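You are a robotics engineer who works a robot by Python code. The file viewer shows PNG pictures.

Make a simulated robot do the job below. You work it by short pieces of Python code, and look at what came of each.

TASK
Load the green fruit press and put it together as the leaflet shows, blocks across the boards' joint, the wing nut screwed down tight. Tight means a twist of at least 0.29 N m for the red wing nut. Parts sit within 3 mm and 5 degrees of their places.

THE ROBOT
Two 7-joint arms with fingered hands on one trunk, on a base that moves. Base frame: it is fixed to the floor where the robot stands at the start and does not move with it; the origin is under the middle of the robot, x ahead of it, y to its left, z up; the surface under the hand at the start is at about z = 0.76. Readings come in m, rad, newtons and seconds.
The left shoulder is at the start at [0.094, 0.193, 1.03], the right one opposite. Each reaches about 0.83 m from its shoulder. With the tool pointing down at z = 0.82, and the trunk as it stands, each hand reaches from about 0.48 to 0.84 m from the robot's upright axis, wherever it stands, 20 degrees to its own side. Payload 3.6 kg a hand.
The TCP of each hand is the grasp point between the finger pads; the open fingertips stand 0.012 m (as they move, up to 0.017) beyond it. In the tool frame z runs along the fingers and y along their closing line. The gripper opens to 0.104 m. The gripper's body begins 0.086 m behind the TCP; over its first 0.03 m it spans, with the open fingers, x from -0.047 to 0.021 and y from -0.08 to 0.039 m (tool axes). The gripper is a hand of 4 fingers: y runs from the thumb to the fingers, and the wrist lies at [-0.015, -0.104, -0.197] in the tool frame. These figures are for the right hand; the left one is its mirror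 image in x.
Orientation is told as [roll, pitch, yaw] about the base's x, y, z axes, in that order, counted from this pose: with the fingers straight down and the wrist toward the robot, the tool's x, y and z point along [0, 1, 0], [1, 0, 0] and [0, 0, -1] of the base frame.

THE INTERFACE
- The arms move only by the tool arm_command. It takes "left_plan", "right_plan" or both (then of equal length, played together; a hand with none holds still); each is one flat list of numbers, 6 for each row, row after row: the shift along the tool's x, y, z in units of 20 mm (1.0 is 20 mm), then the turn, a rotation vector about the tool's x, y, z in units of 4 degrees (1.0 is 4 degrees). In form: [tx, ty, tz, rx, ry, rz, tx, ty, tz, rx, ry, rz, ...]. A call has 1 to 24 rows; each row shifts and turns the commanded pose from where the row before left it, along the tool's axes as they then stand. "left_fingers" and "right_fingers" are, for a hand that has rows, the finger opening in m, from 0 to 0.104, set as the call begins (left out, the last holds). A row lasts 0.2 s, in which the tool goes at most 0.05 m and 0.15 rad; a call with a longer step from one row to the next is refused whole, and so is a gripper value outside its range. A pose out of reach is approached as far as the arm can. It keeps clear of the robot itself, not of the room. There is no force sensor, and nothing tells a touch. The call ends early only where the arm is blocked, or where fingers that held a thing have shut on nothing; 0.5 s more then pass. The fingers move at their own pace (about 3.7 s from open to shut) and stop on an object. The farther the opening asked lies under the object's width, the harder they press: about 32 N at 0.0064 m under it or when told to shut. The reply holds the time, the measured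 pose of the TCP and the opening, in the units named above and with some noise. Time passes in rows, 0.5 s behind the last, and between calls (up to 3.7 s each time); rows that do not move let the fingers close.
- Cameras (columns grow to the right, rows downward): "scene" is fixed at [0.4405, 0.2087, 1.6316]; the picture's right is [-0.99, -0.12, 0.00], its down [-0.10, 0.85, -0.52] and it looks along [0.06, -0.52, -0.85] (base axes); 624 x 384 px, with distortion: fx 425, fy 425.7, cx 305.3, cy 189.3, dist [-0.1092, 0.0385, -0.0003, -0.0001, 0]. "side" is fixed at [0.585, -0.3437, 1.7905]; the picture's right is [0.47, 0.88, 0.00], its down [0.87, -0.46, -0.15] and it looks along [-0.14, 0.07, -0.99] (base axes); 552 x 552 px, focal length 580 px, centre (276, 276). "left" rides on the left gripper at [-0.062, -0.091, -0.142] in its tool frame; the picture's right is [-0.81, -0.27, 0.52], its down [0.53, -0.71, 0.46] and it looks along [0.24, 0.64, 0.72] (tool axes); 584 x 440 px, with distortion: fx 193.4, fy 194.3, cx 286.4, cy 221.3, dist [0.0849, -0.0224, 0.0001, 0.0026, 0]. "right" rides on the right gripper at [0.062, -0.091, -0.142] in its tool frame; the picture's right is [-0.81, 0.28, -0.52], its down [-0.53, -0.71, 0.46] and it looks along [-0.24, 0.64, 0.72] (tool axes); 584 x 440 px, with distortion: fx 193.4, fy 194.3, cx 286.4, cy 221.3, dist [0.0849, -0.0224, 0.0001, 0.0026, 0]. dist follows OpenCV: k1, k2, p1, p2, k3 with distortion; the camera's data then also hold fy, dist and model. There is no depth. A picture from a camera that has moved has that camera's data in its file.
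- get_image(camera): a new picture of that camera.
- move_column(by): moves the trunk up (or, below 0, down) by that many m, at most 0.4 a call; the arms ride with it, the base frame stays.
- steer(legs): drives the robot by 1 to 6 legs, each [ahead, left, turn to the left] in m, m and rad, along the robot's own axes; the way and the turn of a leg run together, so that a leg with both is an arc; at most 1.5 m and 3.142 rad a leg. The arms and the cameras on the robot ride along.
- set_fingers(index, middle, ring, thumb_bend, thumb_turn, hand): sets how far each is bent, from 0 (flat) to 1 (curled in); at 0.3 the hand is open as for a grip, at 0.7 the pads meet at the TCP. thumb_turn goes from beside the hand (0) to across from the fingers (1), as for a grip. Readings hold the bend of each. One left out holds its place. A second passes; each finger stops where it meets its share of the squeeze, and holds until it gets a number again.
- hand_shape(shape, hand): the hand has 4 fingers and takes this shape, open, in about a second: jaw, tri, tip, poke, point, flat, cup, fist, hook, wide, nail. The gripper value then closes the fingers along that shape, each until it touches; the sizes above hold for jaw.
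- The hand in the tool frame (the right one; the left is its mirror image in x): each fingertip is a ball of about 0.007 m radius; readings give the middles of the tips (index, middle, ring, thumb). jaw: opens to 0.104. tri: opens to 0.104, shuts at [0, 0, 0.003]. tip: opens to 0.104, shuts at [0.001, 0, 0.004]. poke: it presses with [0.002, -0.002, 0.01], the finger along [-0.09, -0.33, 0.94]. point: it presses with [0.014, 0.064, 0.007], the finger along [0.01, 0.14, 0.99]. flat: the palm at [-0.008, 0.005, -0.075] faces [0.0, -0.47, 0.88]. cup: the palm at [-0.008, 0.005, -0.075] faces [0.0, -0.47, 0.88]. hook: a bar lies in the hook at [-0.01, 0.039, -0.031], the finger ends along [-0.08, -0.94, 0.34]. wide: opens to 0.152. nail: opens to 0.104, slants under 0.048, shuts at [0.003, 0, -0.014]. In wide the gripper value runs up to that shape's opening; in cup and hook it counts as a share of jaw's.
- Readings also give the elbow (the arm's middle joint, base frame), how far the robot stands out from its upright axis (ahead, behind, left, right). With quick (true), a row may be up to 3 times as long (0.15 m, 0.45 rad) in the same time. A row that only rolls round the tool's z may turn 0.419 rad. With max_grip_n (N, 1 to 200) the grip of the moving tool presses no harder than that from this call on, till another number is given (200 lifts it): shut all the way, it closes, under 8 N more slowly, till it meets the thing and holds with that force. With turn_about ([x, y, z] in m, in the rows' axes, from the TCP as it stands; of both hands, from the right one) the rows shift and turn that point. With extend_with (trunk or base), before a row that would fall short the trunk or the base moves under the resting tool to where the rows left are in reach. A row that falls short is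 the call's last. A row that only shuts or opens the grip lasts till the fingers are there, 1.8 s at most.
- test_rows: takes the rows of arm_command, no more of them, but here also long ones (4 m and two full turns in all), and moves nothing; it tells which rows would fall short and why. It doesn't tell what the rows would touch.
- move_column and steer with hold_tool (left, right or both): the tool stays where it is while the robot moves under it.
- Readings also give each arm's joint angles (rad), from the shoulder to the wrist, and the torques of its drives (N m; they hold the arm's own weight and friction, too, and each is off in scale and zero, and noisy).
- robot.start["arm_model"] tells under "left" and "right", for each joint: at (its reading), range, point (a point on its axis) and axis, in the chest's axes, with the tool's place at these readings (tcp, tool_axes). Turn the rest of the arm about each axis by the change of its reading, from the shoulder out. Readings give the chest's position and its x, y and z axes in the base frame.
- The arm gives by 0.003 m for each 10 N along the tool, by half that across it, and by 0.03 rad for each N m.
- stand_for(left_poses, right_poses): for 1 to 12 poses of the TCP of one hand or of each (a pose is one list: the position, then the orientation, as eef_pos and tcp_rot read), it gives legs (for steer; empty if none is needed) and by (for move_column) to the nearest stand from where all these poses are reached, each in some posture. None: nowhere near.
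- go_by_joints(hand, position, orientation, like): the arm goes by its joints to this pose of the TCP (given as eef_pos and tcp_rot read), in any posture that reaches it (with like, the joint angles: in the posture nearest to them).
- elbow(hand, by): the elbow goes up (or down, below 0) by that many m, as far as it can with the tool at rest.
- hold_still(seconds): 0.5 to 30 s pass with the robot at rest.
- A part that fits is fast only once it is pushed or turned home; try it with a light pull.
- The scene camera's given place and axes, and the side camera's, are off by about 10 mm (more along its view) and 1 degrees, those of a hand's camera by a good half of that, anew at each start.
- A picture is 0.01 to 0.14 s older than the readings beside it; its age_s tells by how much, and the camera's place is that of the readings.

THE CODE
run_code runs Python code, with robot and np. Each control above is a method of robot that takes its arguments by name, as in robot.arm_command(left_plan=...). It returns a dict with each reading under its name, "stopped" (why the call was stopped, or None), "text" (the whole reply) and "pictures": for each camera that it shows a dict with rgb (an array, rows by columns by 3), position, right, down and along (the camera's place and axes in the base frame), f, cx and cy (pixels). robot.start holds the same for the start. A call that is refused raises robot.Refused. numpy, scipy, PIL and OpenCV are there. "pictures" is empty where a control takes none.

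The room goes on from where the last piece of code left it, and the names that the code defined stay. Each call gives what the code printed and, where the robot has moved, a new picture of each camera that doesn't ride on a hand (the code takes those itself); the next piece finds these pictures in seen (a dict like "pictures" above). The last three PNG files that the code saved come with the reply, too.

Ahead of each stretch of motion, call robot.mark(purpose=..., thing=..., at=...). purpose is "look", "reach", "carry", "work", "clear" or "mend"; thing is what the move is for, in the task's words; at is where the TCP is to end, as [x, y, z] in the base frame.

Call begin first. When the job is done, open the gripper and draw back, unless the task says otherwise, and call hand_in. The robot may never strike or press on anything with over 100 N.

Request:
begin()

```text
The code runs in /workdir/runs/start0.
t: 0.0
left_eef_pos: [0.4833, -0.0411, 1.121]
left_tcp_rot: [0.0, -0.001, 0.0]
left_width: 0.1039
left_shape: jaw
left_bend: [0.3, 0.3, 0.3, 0.3, 0.97]
left_fingertips: [[-0.006, 0.0581, 0.003], [0.0104, 0.0589, 0.0041], [0.0281, 0.06, 0.0005], [-0.0001, -0.0581, 0.0025]]
left_joint angles: [2.623, 0.176, -1.087, 1.6, 1.337, -2.011, 1.316]
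left_joint torques: [10.22, 2.06, 6.08, -1.28, -0.44, 0.22, -0.17]
left_elbow: [0.3753, 0.222, 1.1691]
right_eef_pos: [0.3654, -0.4366, 1.074]
right_tcp_rot: [-0.001, 0.0, 0.001]
right_width: 0.1039
right_shape: jaw
right_bend: [0.3, 0.3, 0.3, 0.3, 0.97]
right_fingertips: [[0.0059, 0.0587, 0.0039], [-0.0113, 0.0587, 0.0038], [-0.0274, 0.0595, 0.0001], [-0.0001, -0.0591, 0.0021]]
right_joint angles: [0.567, 1.496, 1.061, 1.927, 1.641, -1.916, 0.309]
right_joint torques: [4.7, 14.41, 5.31, -2.26, -0.13, 0.75, -0.05]
right_elbow: [0.1062, -0.5052, 1.03]
trunk travel left (down, up): [-0.258, 0.278]
robot x, y, heading: [-0.0009, -0.0017, 0.001]
stands out: [0.559, 0.291, 0.29, 0.566]
chest position: [0.0786, -0.0013, 1.042]
chest axes: [[0.8055, 0.0, -0.5926], [0.0, 1.0, 0.0], [0.5926, 0.0, 0.8055]]
at 0 s; pictures: scene, side
```

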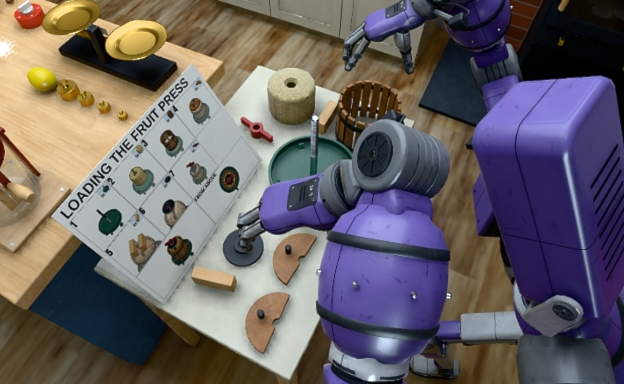

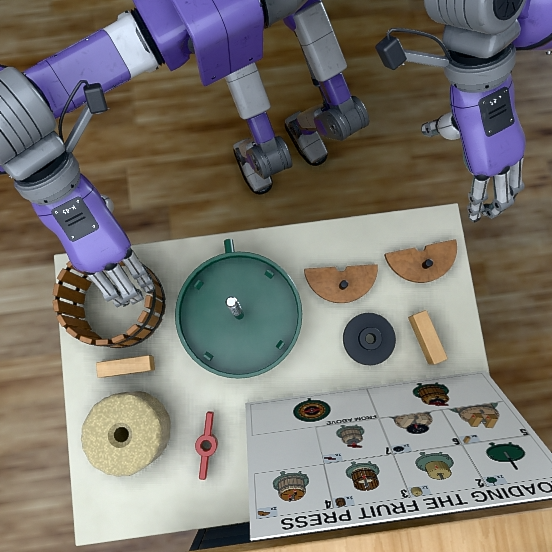

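```python
from PIL import Image
import cv2, json
print(robot.start.keys())
print(robot.start['arm_model'])
P={}
for c in ['scene','side','left','right']:
    r=robot.get_image(camera=c)
    P[c]=r['pictures'][c]
    print(c,{k:v for k,v in P[c].items() if k!='rgb'})
    Image.fromarray(P[c]['rgb']).save(f'{c}0.png')
def up(img,box,s,name):
    im=Image.fromarray(img).crop(box); im=im.resize((int(im.width*s),int(im.height*s)),Image.LANCZOS); im.save(name); return im
im=up(P['side']['rgb'],(230,360,552,552),4,'a.png').rotate(180); im.save('a.png')
up(P['left']['rgb'],(0,0,584,440),2,'l.png')
up(P['right']['rgb'],(0,0,584,440),2,'r.png')
```

```text
dict_keys(['stopped', 'text', 't', 'left_eef_pos', 'left_tcp_rot', 'left_width', 'left_shape', 'left_bend', 'left_fingertips', 'left_joint angles', 'left_joint torques', 'left_elbow', 'right_eef_pos', 'right_tcp_rot', 'right_width', 'right_shape', 'right_bend', 'right_fingertips', 'right_joint angles', 'right_joint torques', 'right_elbow', 'trunk travel left (down, up)', 'robot x, y, heading', 'stands out', 'chest position', 'chest axes', 'pictures', 'arm_model'])
{'left': {'at': [2.62306, 0.17575, -1.08647, 1.59977, 1.33657, -2.0101, 1.31668], 'range': [[-1.15192, 2.96706], [-0.40143, 2.56563], [-2.56563, 2.56563], [0.03491, 2.51327], [-2.86234, 2.86234], [-2.00713, 2.00713], [-3.00197, 3.00197]], 'point': [[0.02, 0.1246, 0.0], [0.02, 0.1926, 0.0], [0.0657, 0.209, 0.08], [0.1627, 0.2218, 0.2774], [0.1452, 0.1454, 0.334], [0.0783, -0.0262, 0.4007], [0.1309, -0.0262, 0.3849]], 'axis': [[0.0, -1.0, 0.0], [-0.8685, 0.0, 0.4957], [-0.488, -0.1749, -0.8551], [0.809, -0.4584, -0.368], [0.3417, 0.8761, -0.3402], [-0.2776, -0.2518, -0.9271], [-0.958, -0.0004, 0.2869]], 'slides': [False, False, False, False, False, False, False], 'tcp':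 [0.2793, -0.0411, 0.3036], 'tool_axes': [[-0.0005, 1.0, -0.0002], [0.8056, 0.0005, 0.5924], [0.5924, 0.0001, -0.8056]]}, 'right': {'at': [0.56776, 1.49575, 1.06151, 1.92615, 1.64009, -1.91655, 0.3084], 'range': [[-1.15192, 2.96706], [-0.40143, 2.56563], [-2.56563, 2.56563], [0.03491, 2.51327], [-2.86234, 2.86234], [-2.00713, 2.00713], [-3.00197, 3.00197]], 'point': [[0.02, -0.1246, 0.0], [0.02, -0.1926, 0.0], [0.0238, -0.286, -0.0059], [0.0309, -0.5056, 0.0093], [0.0252, -0.5073, 0.1058], [0.012, -0.4514, 0.293], [0.0646, -0.4514, 0.2772]], 'axis': [[0.0, -1.0, 0.0], [-0.8431, 0.0, -0.5378], [0.0404, -0.9972, -0.0633], [-0.9975, -0.0366, -0.0597], [-0.0677, 0.2855, 0.956], [0.087, -0.9529, 0.2907], [0.958, 0.0, -0.2866]], 'slides': [False, False, False, False, False, False, False], 'tcp': [0.213, -0.4364, 0.196], 'tool_axes': [[0.0, 1.0, 0.0001], [0.8055, 0.0, 0.5926], [0.5926, 0.0, -0.8055]]}}
scene {'position': array([0.4405, 0.2087, 1.6316]), 'right': array([-0.9931, -0.1176,  0.    ]), 'down': array([-0.1002,  0.846 , -0.5236]), 'along': array([ 0.0616, -0.52  , -0.8519]), 'f': 425.0, 'cx': 305.3, 'cy': 189.3, 'fy': 425.7, 'dist': array([-1.092e-01,  3.850e-02, -3.000e-04, -1.000e-04,  0.000e+00]), 'model': 'radial', 'age_s': 0.094}
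side {'position': array([ 0.585 , -0.3437,  1.7905]), 'right': array([0.4675, 0.884 , 0.    ]), 'down': array([ 0.8734, -0.4619, -0.1545]), 'along': array([-0.1366,  0.0722, -0.988 ]), 'f': 580.0, 'cx': 276.0, 'cy': 276.0, 'age_s': 0.123}
left {'position': array([ 0.3919, -0.1034,  1.264 ]), 'right': array([-0.276 , -0.8096, -0.5181]), 'down': array([-0.7137,  0.5337, -0.4537]), 'along': array([ 0.6438,  0.2445, -0.725 ]), 'f': 193.4, 'cx': 286.4, 'cy': 221.3, 'fy': 194.3, 'dist': array([ 0.0849, -0.0224,  0.0001,  0.0026,  0.    ]), 'model': 'radial', 'age_s': 0.09}
right {'position': array([ 0.2757, -0.3726,  1.2167]), 'right': array([ 0.2744, -0.8108,  0.517 ]), 'down': array([-0.7136, -0.5321, -0.4556]), 'along': array([ 0.6446, -0.2439, -0.7246]), 'f': 193.4, 'cx': 286.4, 'cy': 221.3, 'fy': 194.3, 'dist': array([ 0.0849, -0.0224,  0.0001,  0.0026,  0.    ]), 'model': 'radial', 'age_s': 0.11}
at 0 s; pictures: a.png, l.png, r.png
```

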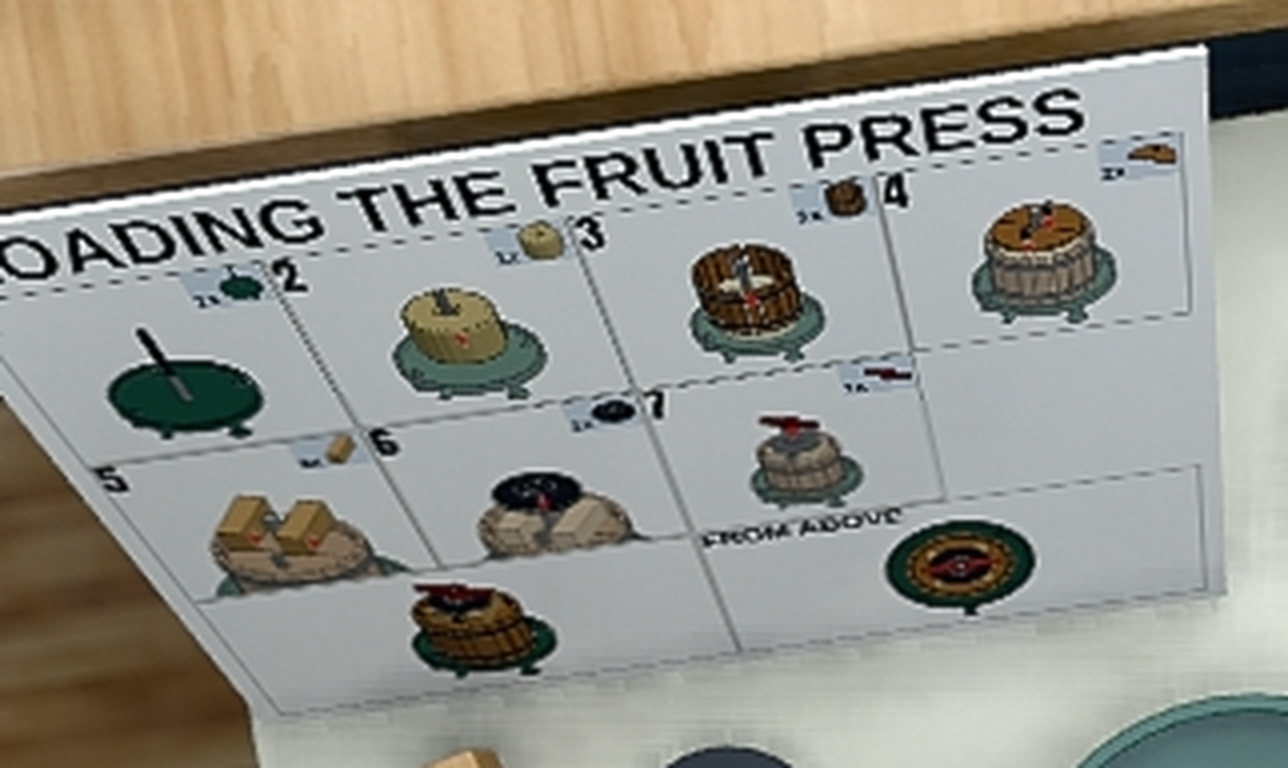

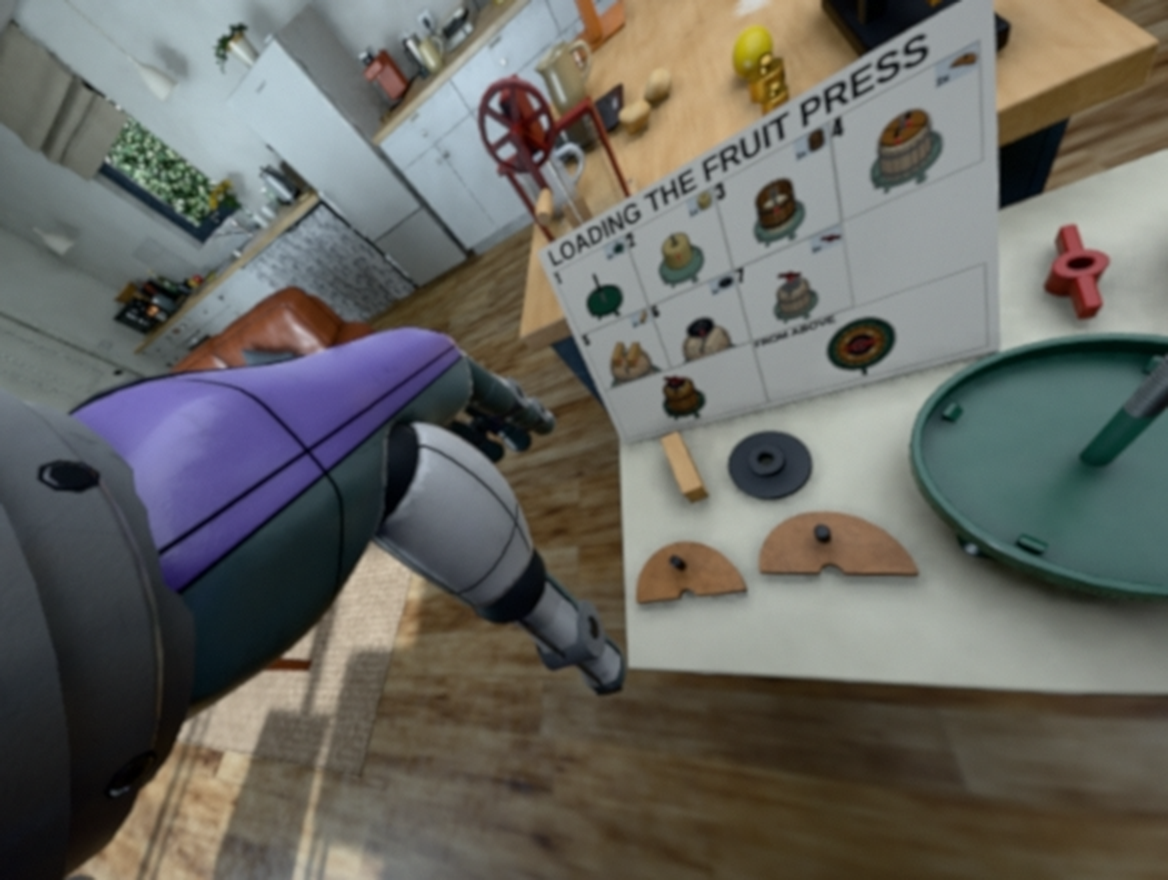

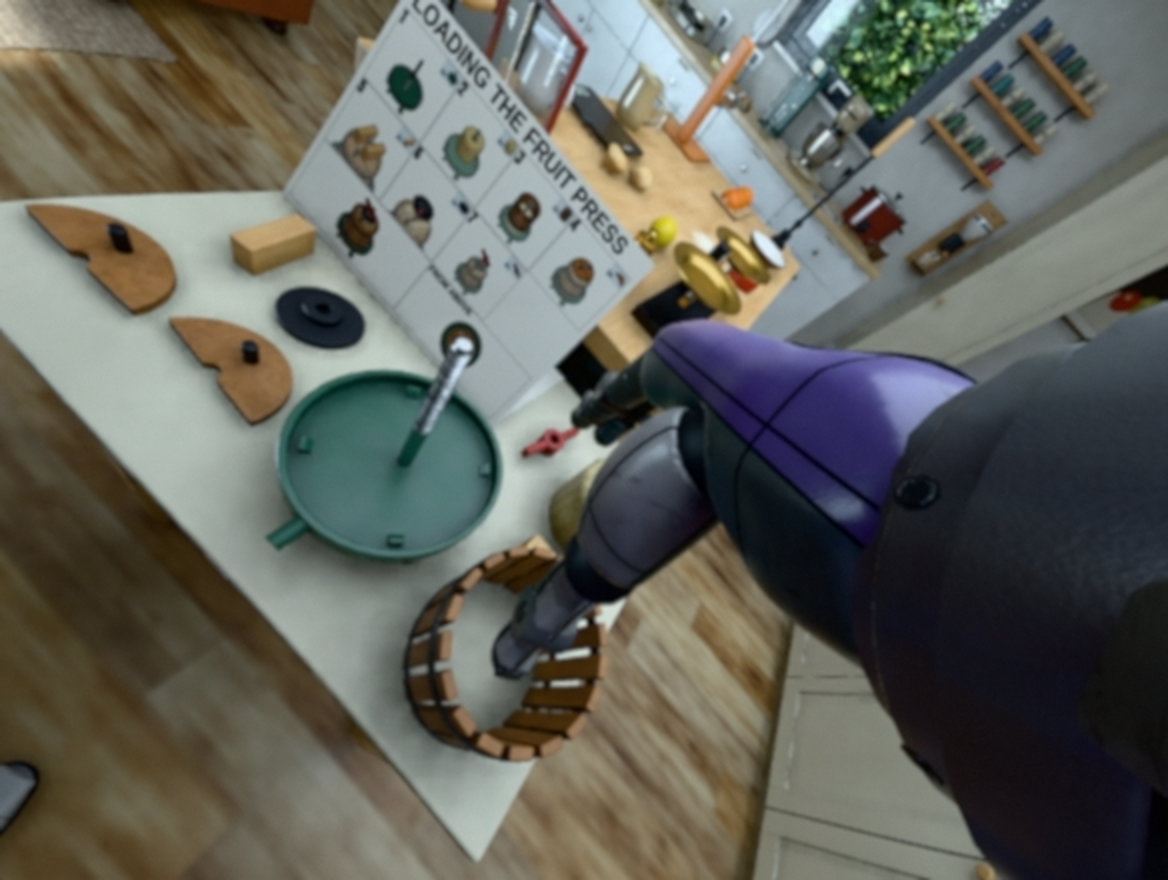

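```python
def avg(c,n=8):
    L=[robot.get_image(camera=c)['pictures'][c] for i in range(n)]
    p=dict(L[-1]); p['rgb']=np.clip(np.mean([l['rgb'].astype(float) for l in L],0),0,255).astype(np.uint8)
    for k in ['position','right','down','along']:
        p[k]=np.mean([l[k] for l in L],0)
    return p
P0={c:avg(c,12) for c in ['scene','side','left','right']}
from PIL import ImageDraw
def zoom(img,box,s,name,grid=10,pts=None,lines=None):
    im=Image.fromarray(img).crop(box); im=im.resize((int(im.width*s),int(im.height*s)),Image.BICUBIC)
    d=ImageDraw.Draw(im)
    if grid:
        for x in range((box[0]//grid+1)*grid,box[2],grid):
            X=(x-box[0]+.5)*s; d.line([(X,0),(X,6)],fill=(255,255,0)); 
            if x%(2*grid)==0: d.text((X+2,6),str(x),fill=(255,255,0),stroke_width=1,stroke_fill=(0,0,0))
        for y in range((box[1]//grid+1)*grid,box[3],grid):
            Y=(y-box[1]+.5)*s; d.line([(0,Y),(6,Y)],fill=(255,255,0)); 
            if y%(2*grid)==0: d.text((8,Y-4),str(y),fill=(255,255,0),stroke_width=1,stroke_fill=(0,0,0))
    if pts is not None:
        for p in pts:
            X=(p[0]-box[0]+.5)*s;Y=(p[1]-box[1]+.5)*s
            d.ellipse([X-1.5,Y-1.5,X+1.5,Y+1.5],fill=(255,0,255))
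    if lines is not None:
        for l in lines:
            d.line([((p[0]-box[0]+.5)*s,(p[1]-box[1]+.5)*s) for p in l],fill=(0,255,255))
    if name: im.save(name)
    return im
zoom(P0['side']['rgb'],(40,220,320,500),4.5,'a.png')
zoom(P0['side']['rgb'],(280,190,500,400),5.5,'b.png')
zoom(P0['scene']['rgb'],(50,50,300,320),4.5,'c.png')
print(robot.get_image(camera='side')['text'])
```

```text
taken
at 0 s; pictures: a.png, b.png, c.png
```

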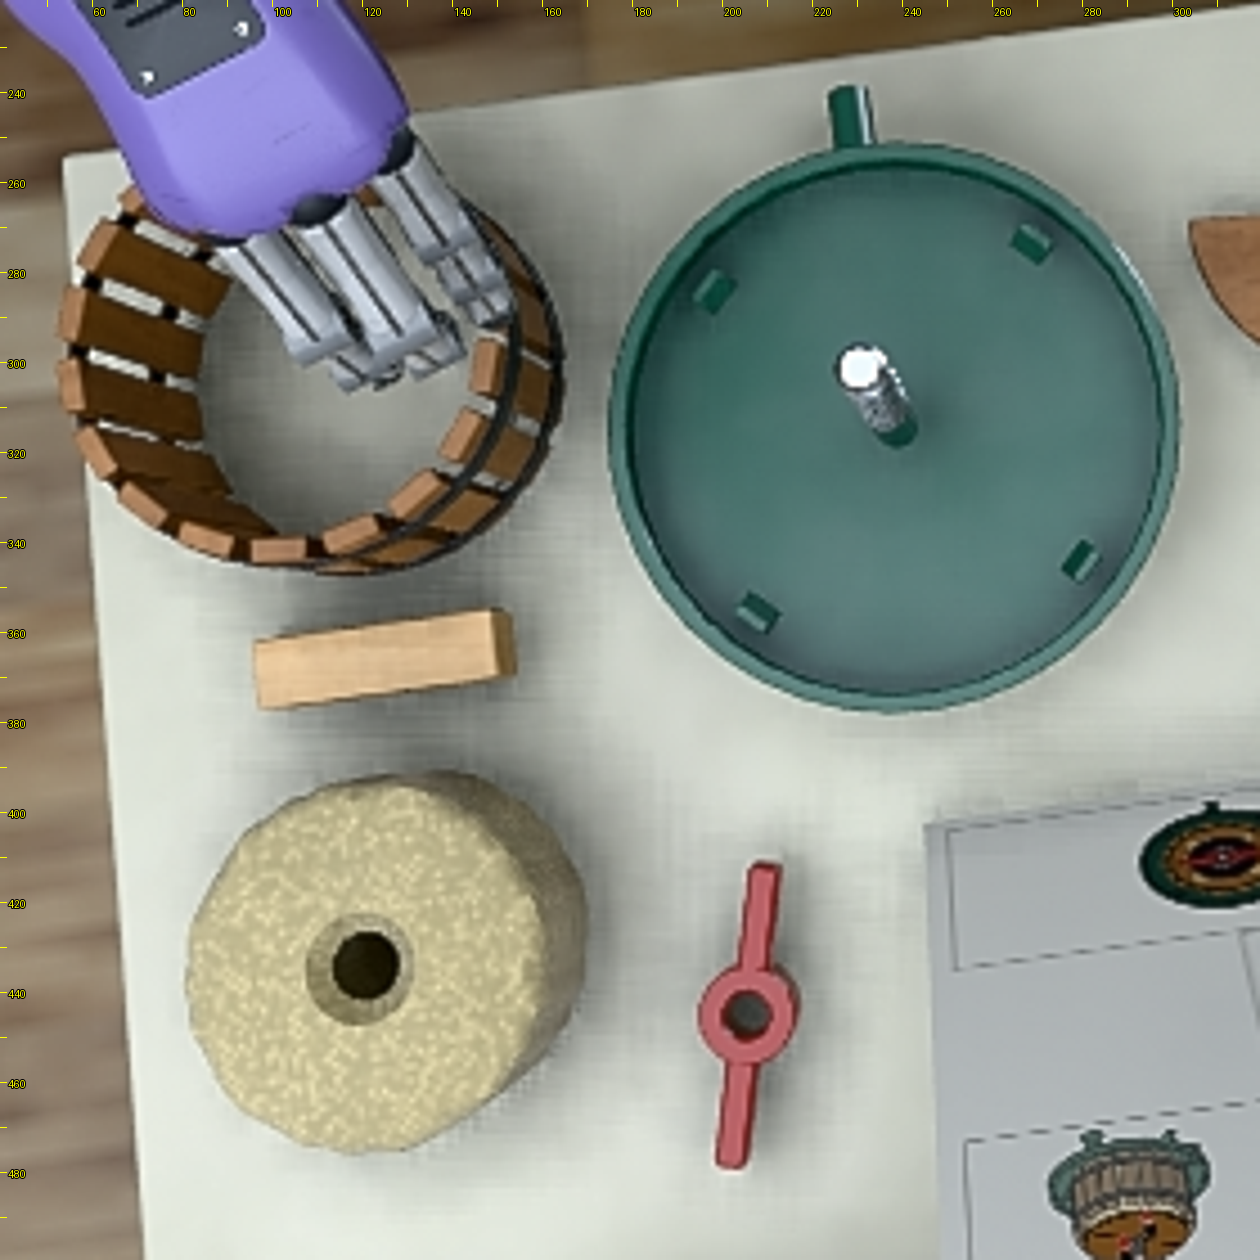

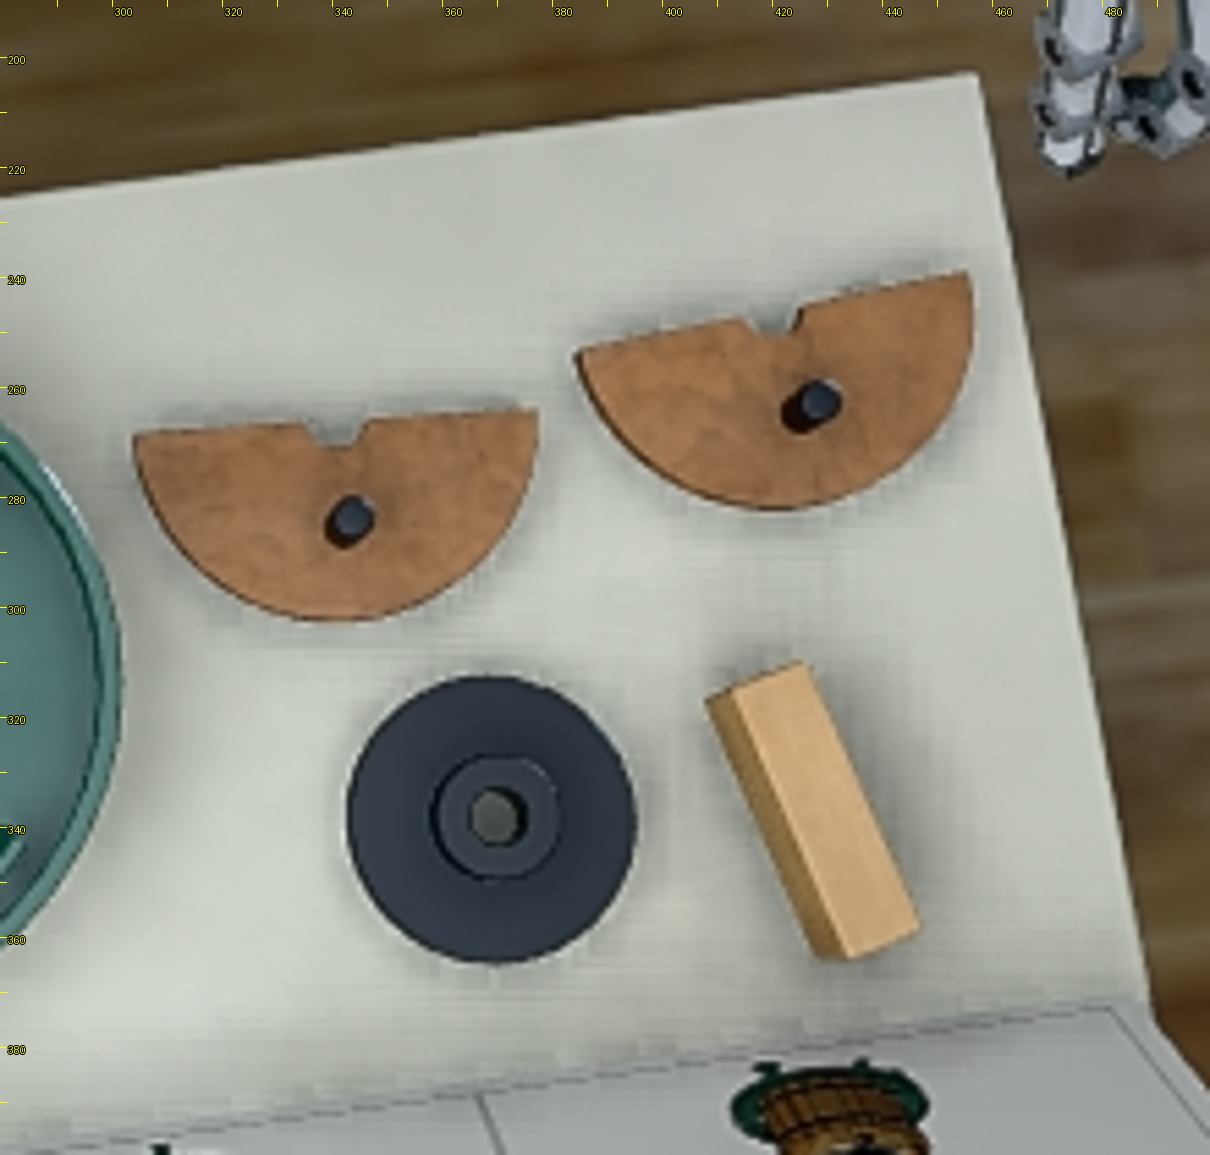

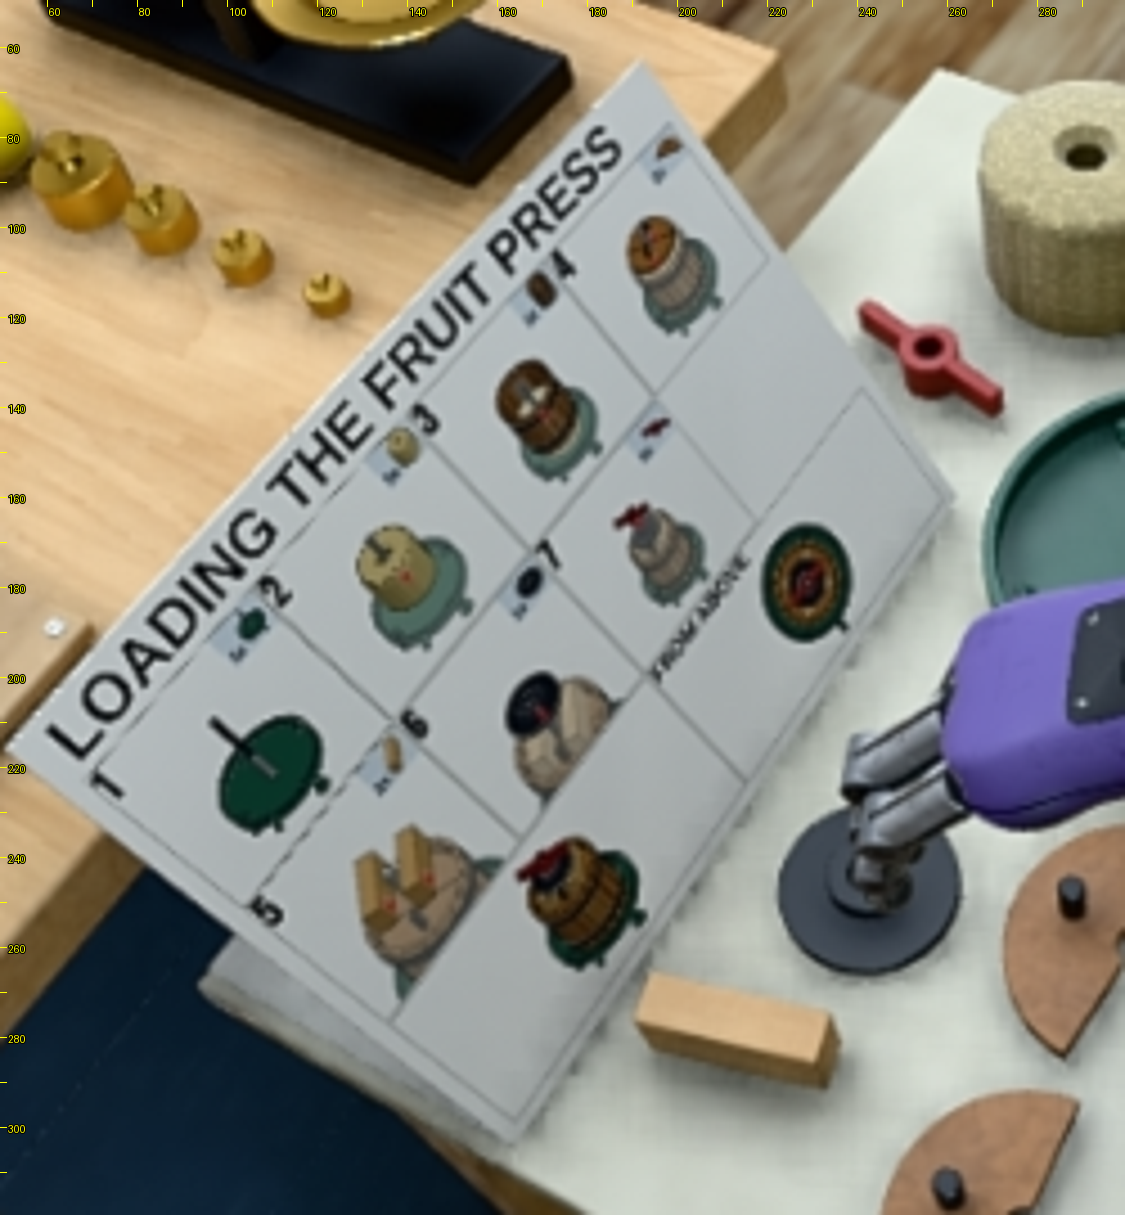

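```python
zoom(P0['scene']['rgb'],(220,50,420,200),6.5,'a.png')
zoom(P0['scene']['rgb'],(170,210,340,384),7,'b.png')
zoom(P0['right']['rgb'],(0,80,200,240),6.5,'c.png')
```

```text
at 0 s; pictures: a.png, b.png, c.png
```

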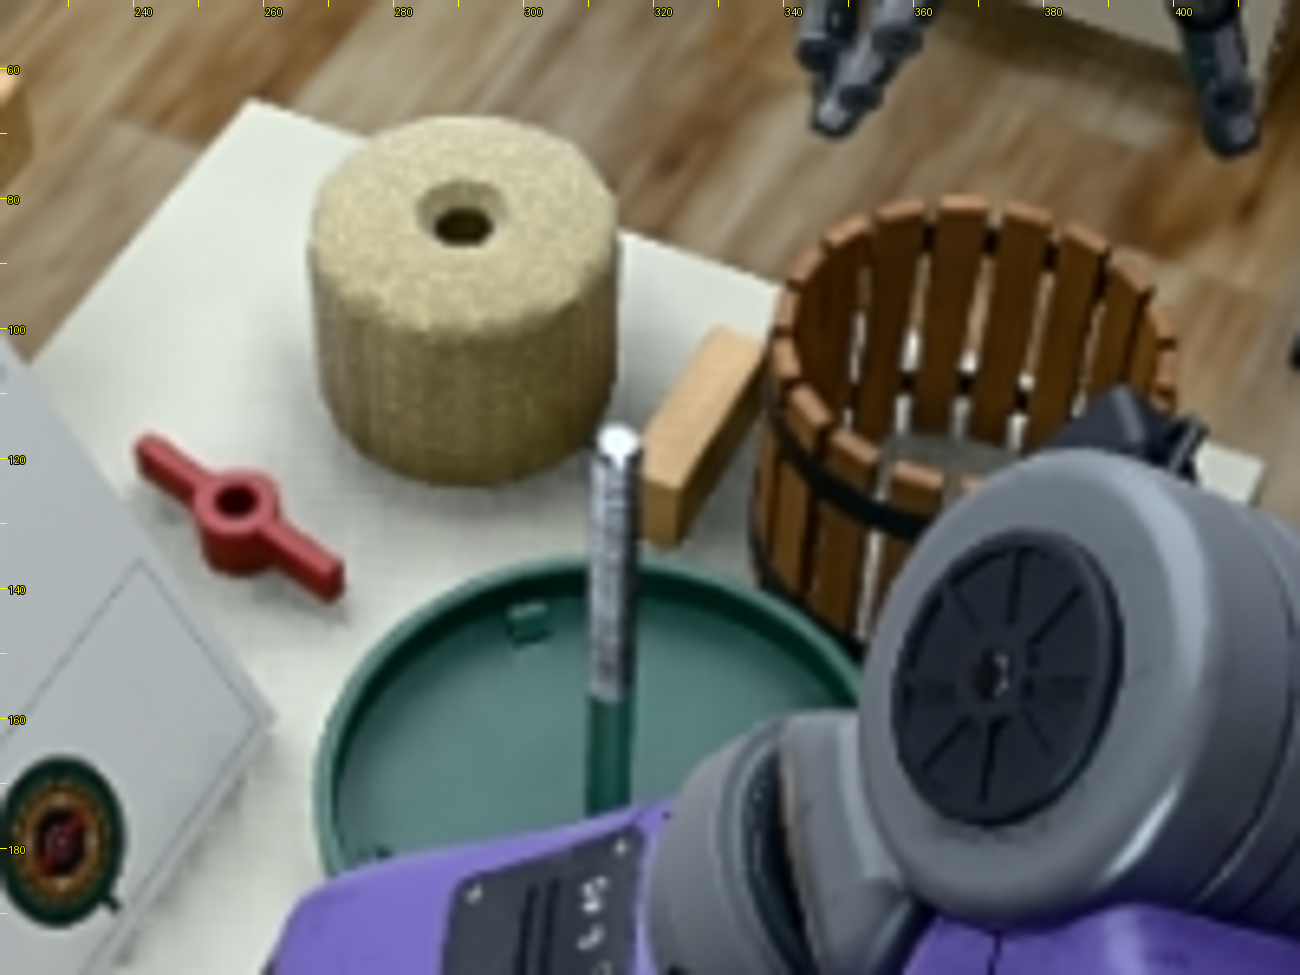

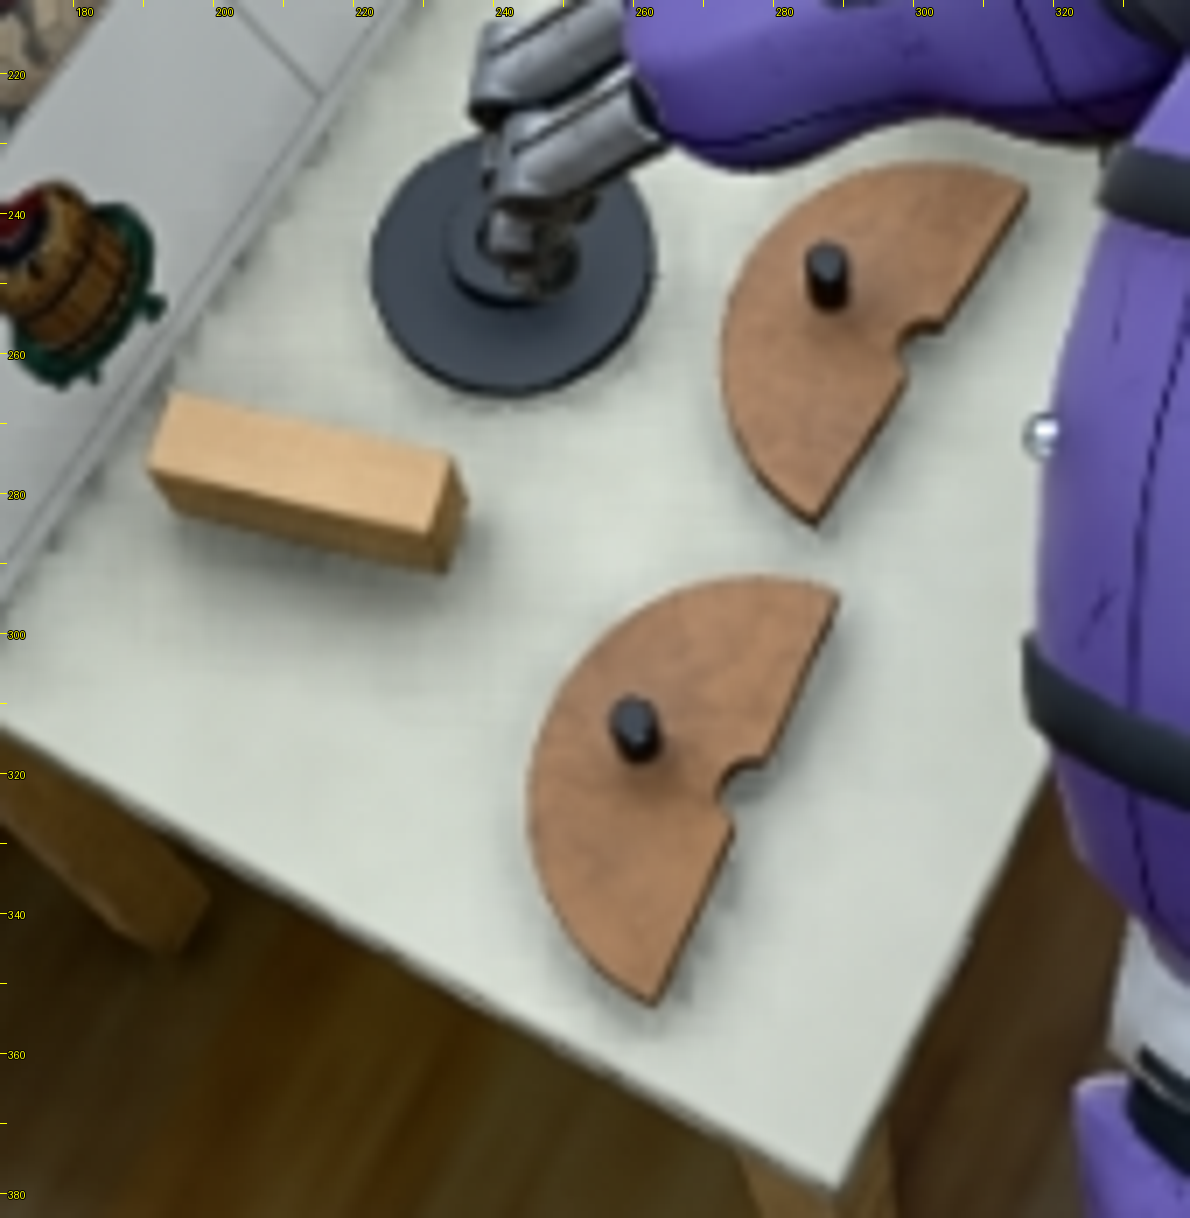

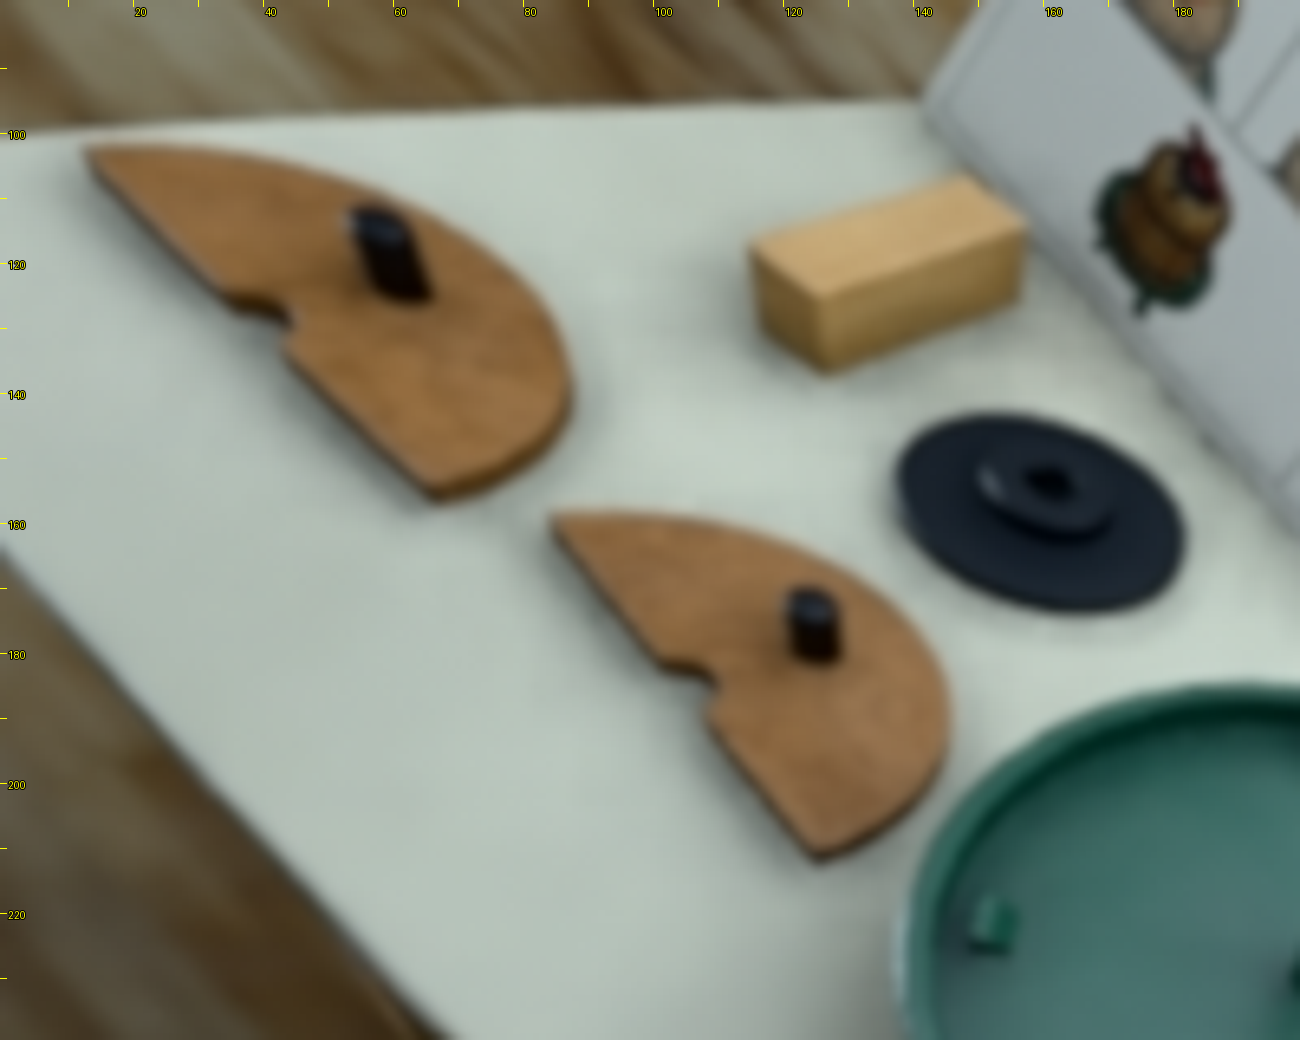

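```python
zoom(P0['right']['rgb'],(120,160,330,440),4.5,'a.png')
zoom(P0['left']['rgb'],(300,190,480,350),7,'b.png')
zoom(P0['left']['rgb'],(430,90,584,310),6,'c.png')
```

```text
at 0 s; pictures: a.png, b.png, c.png
```

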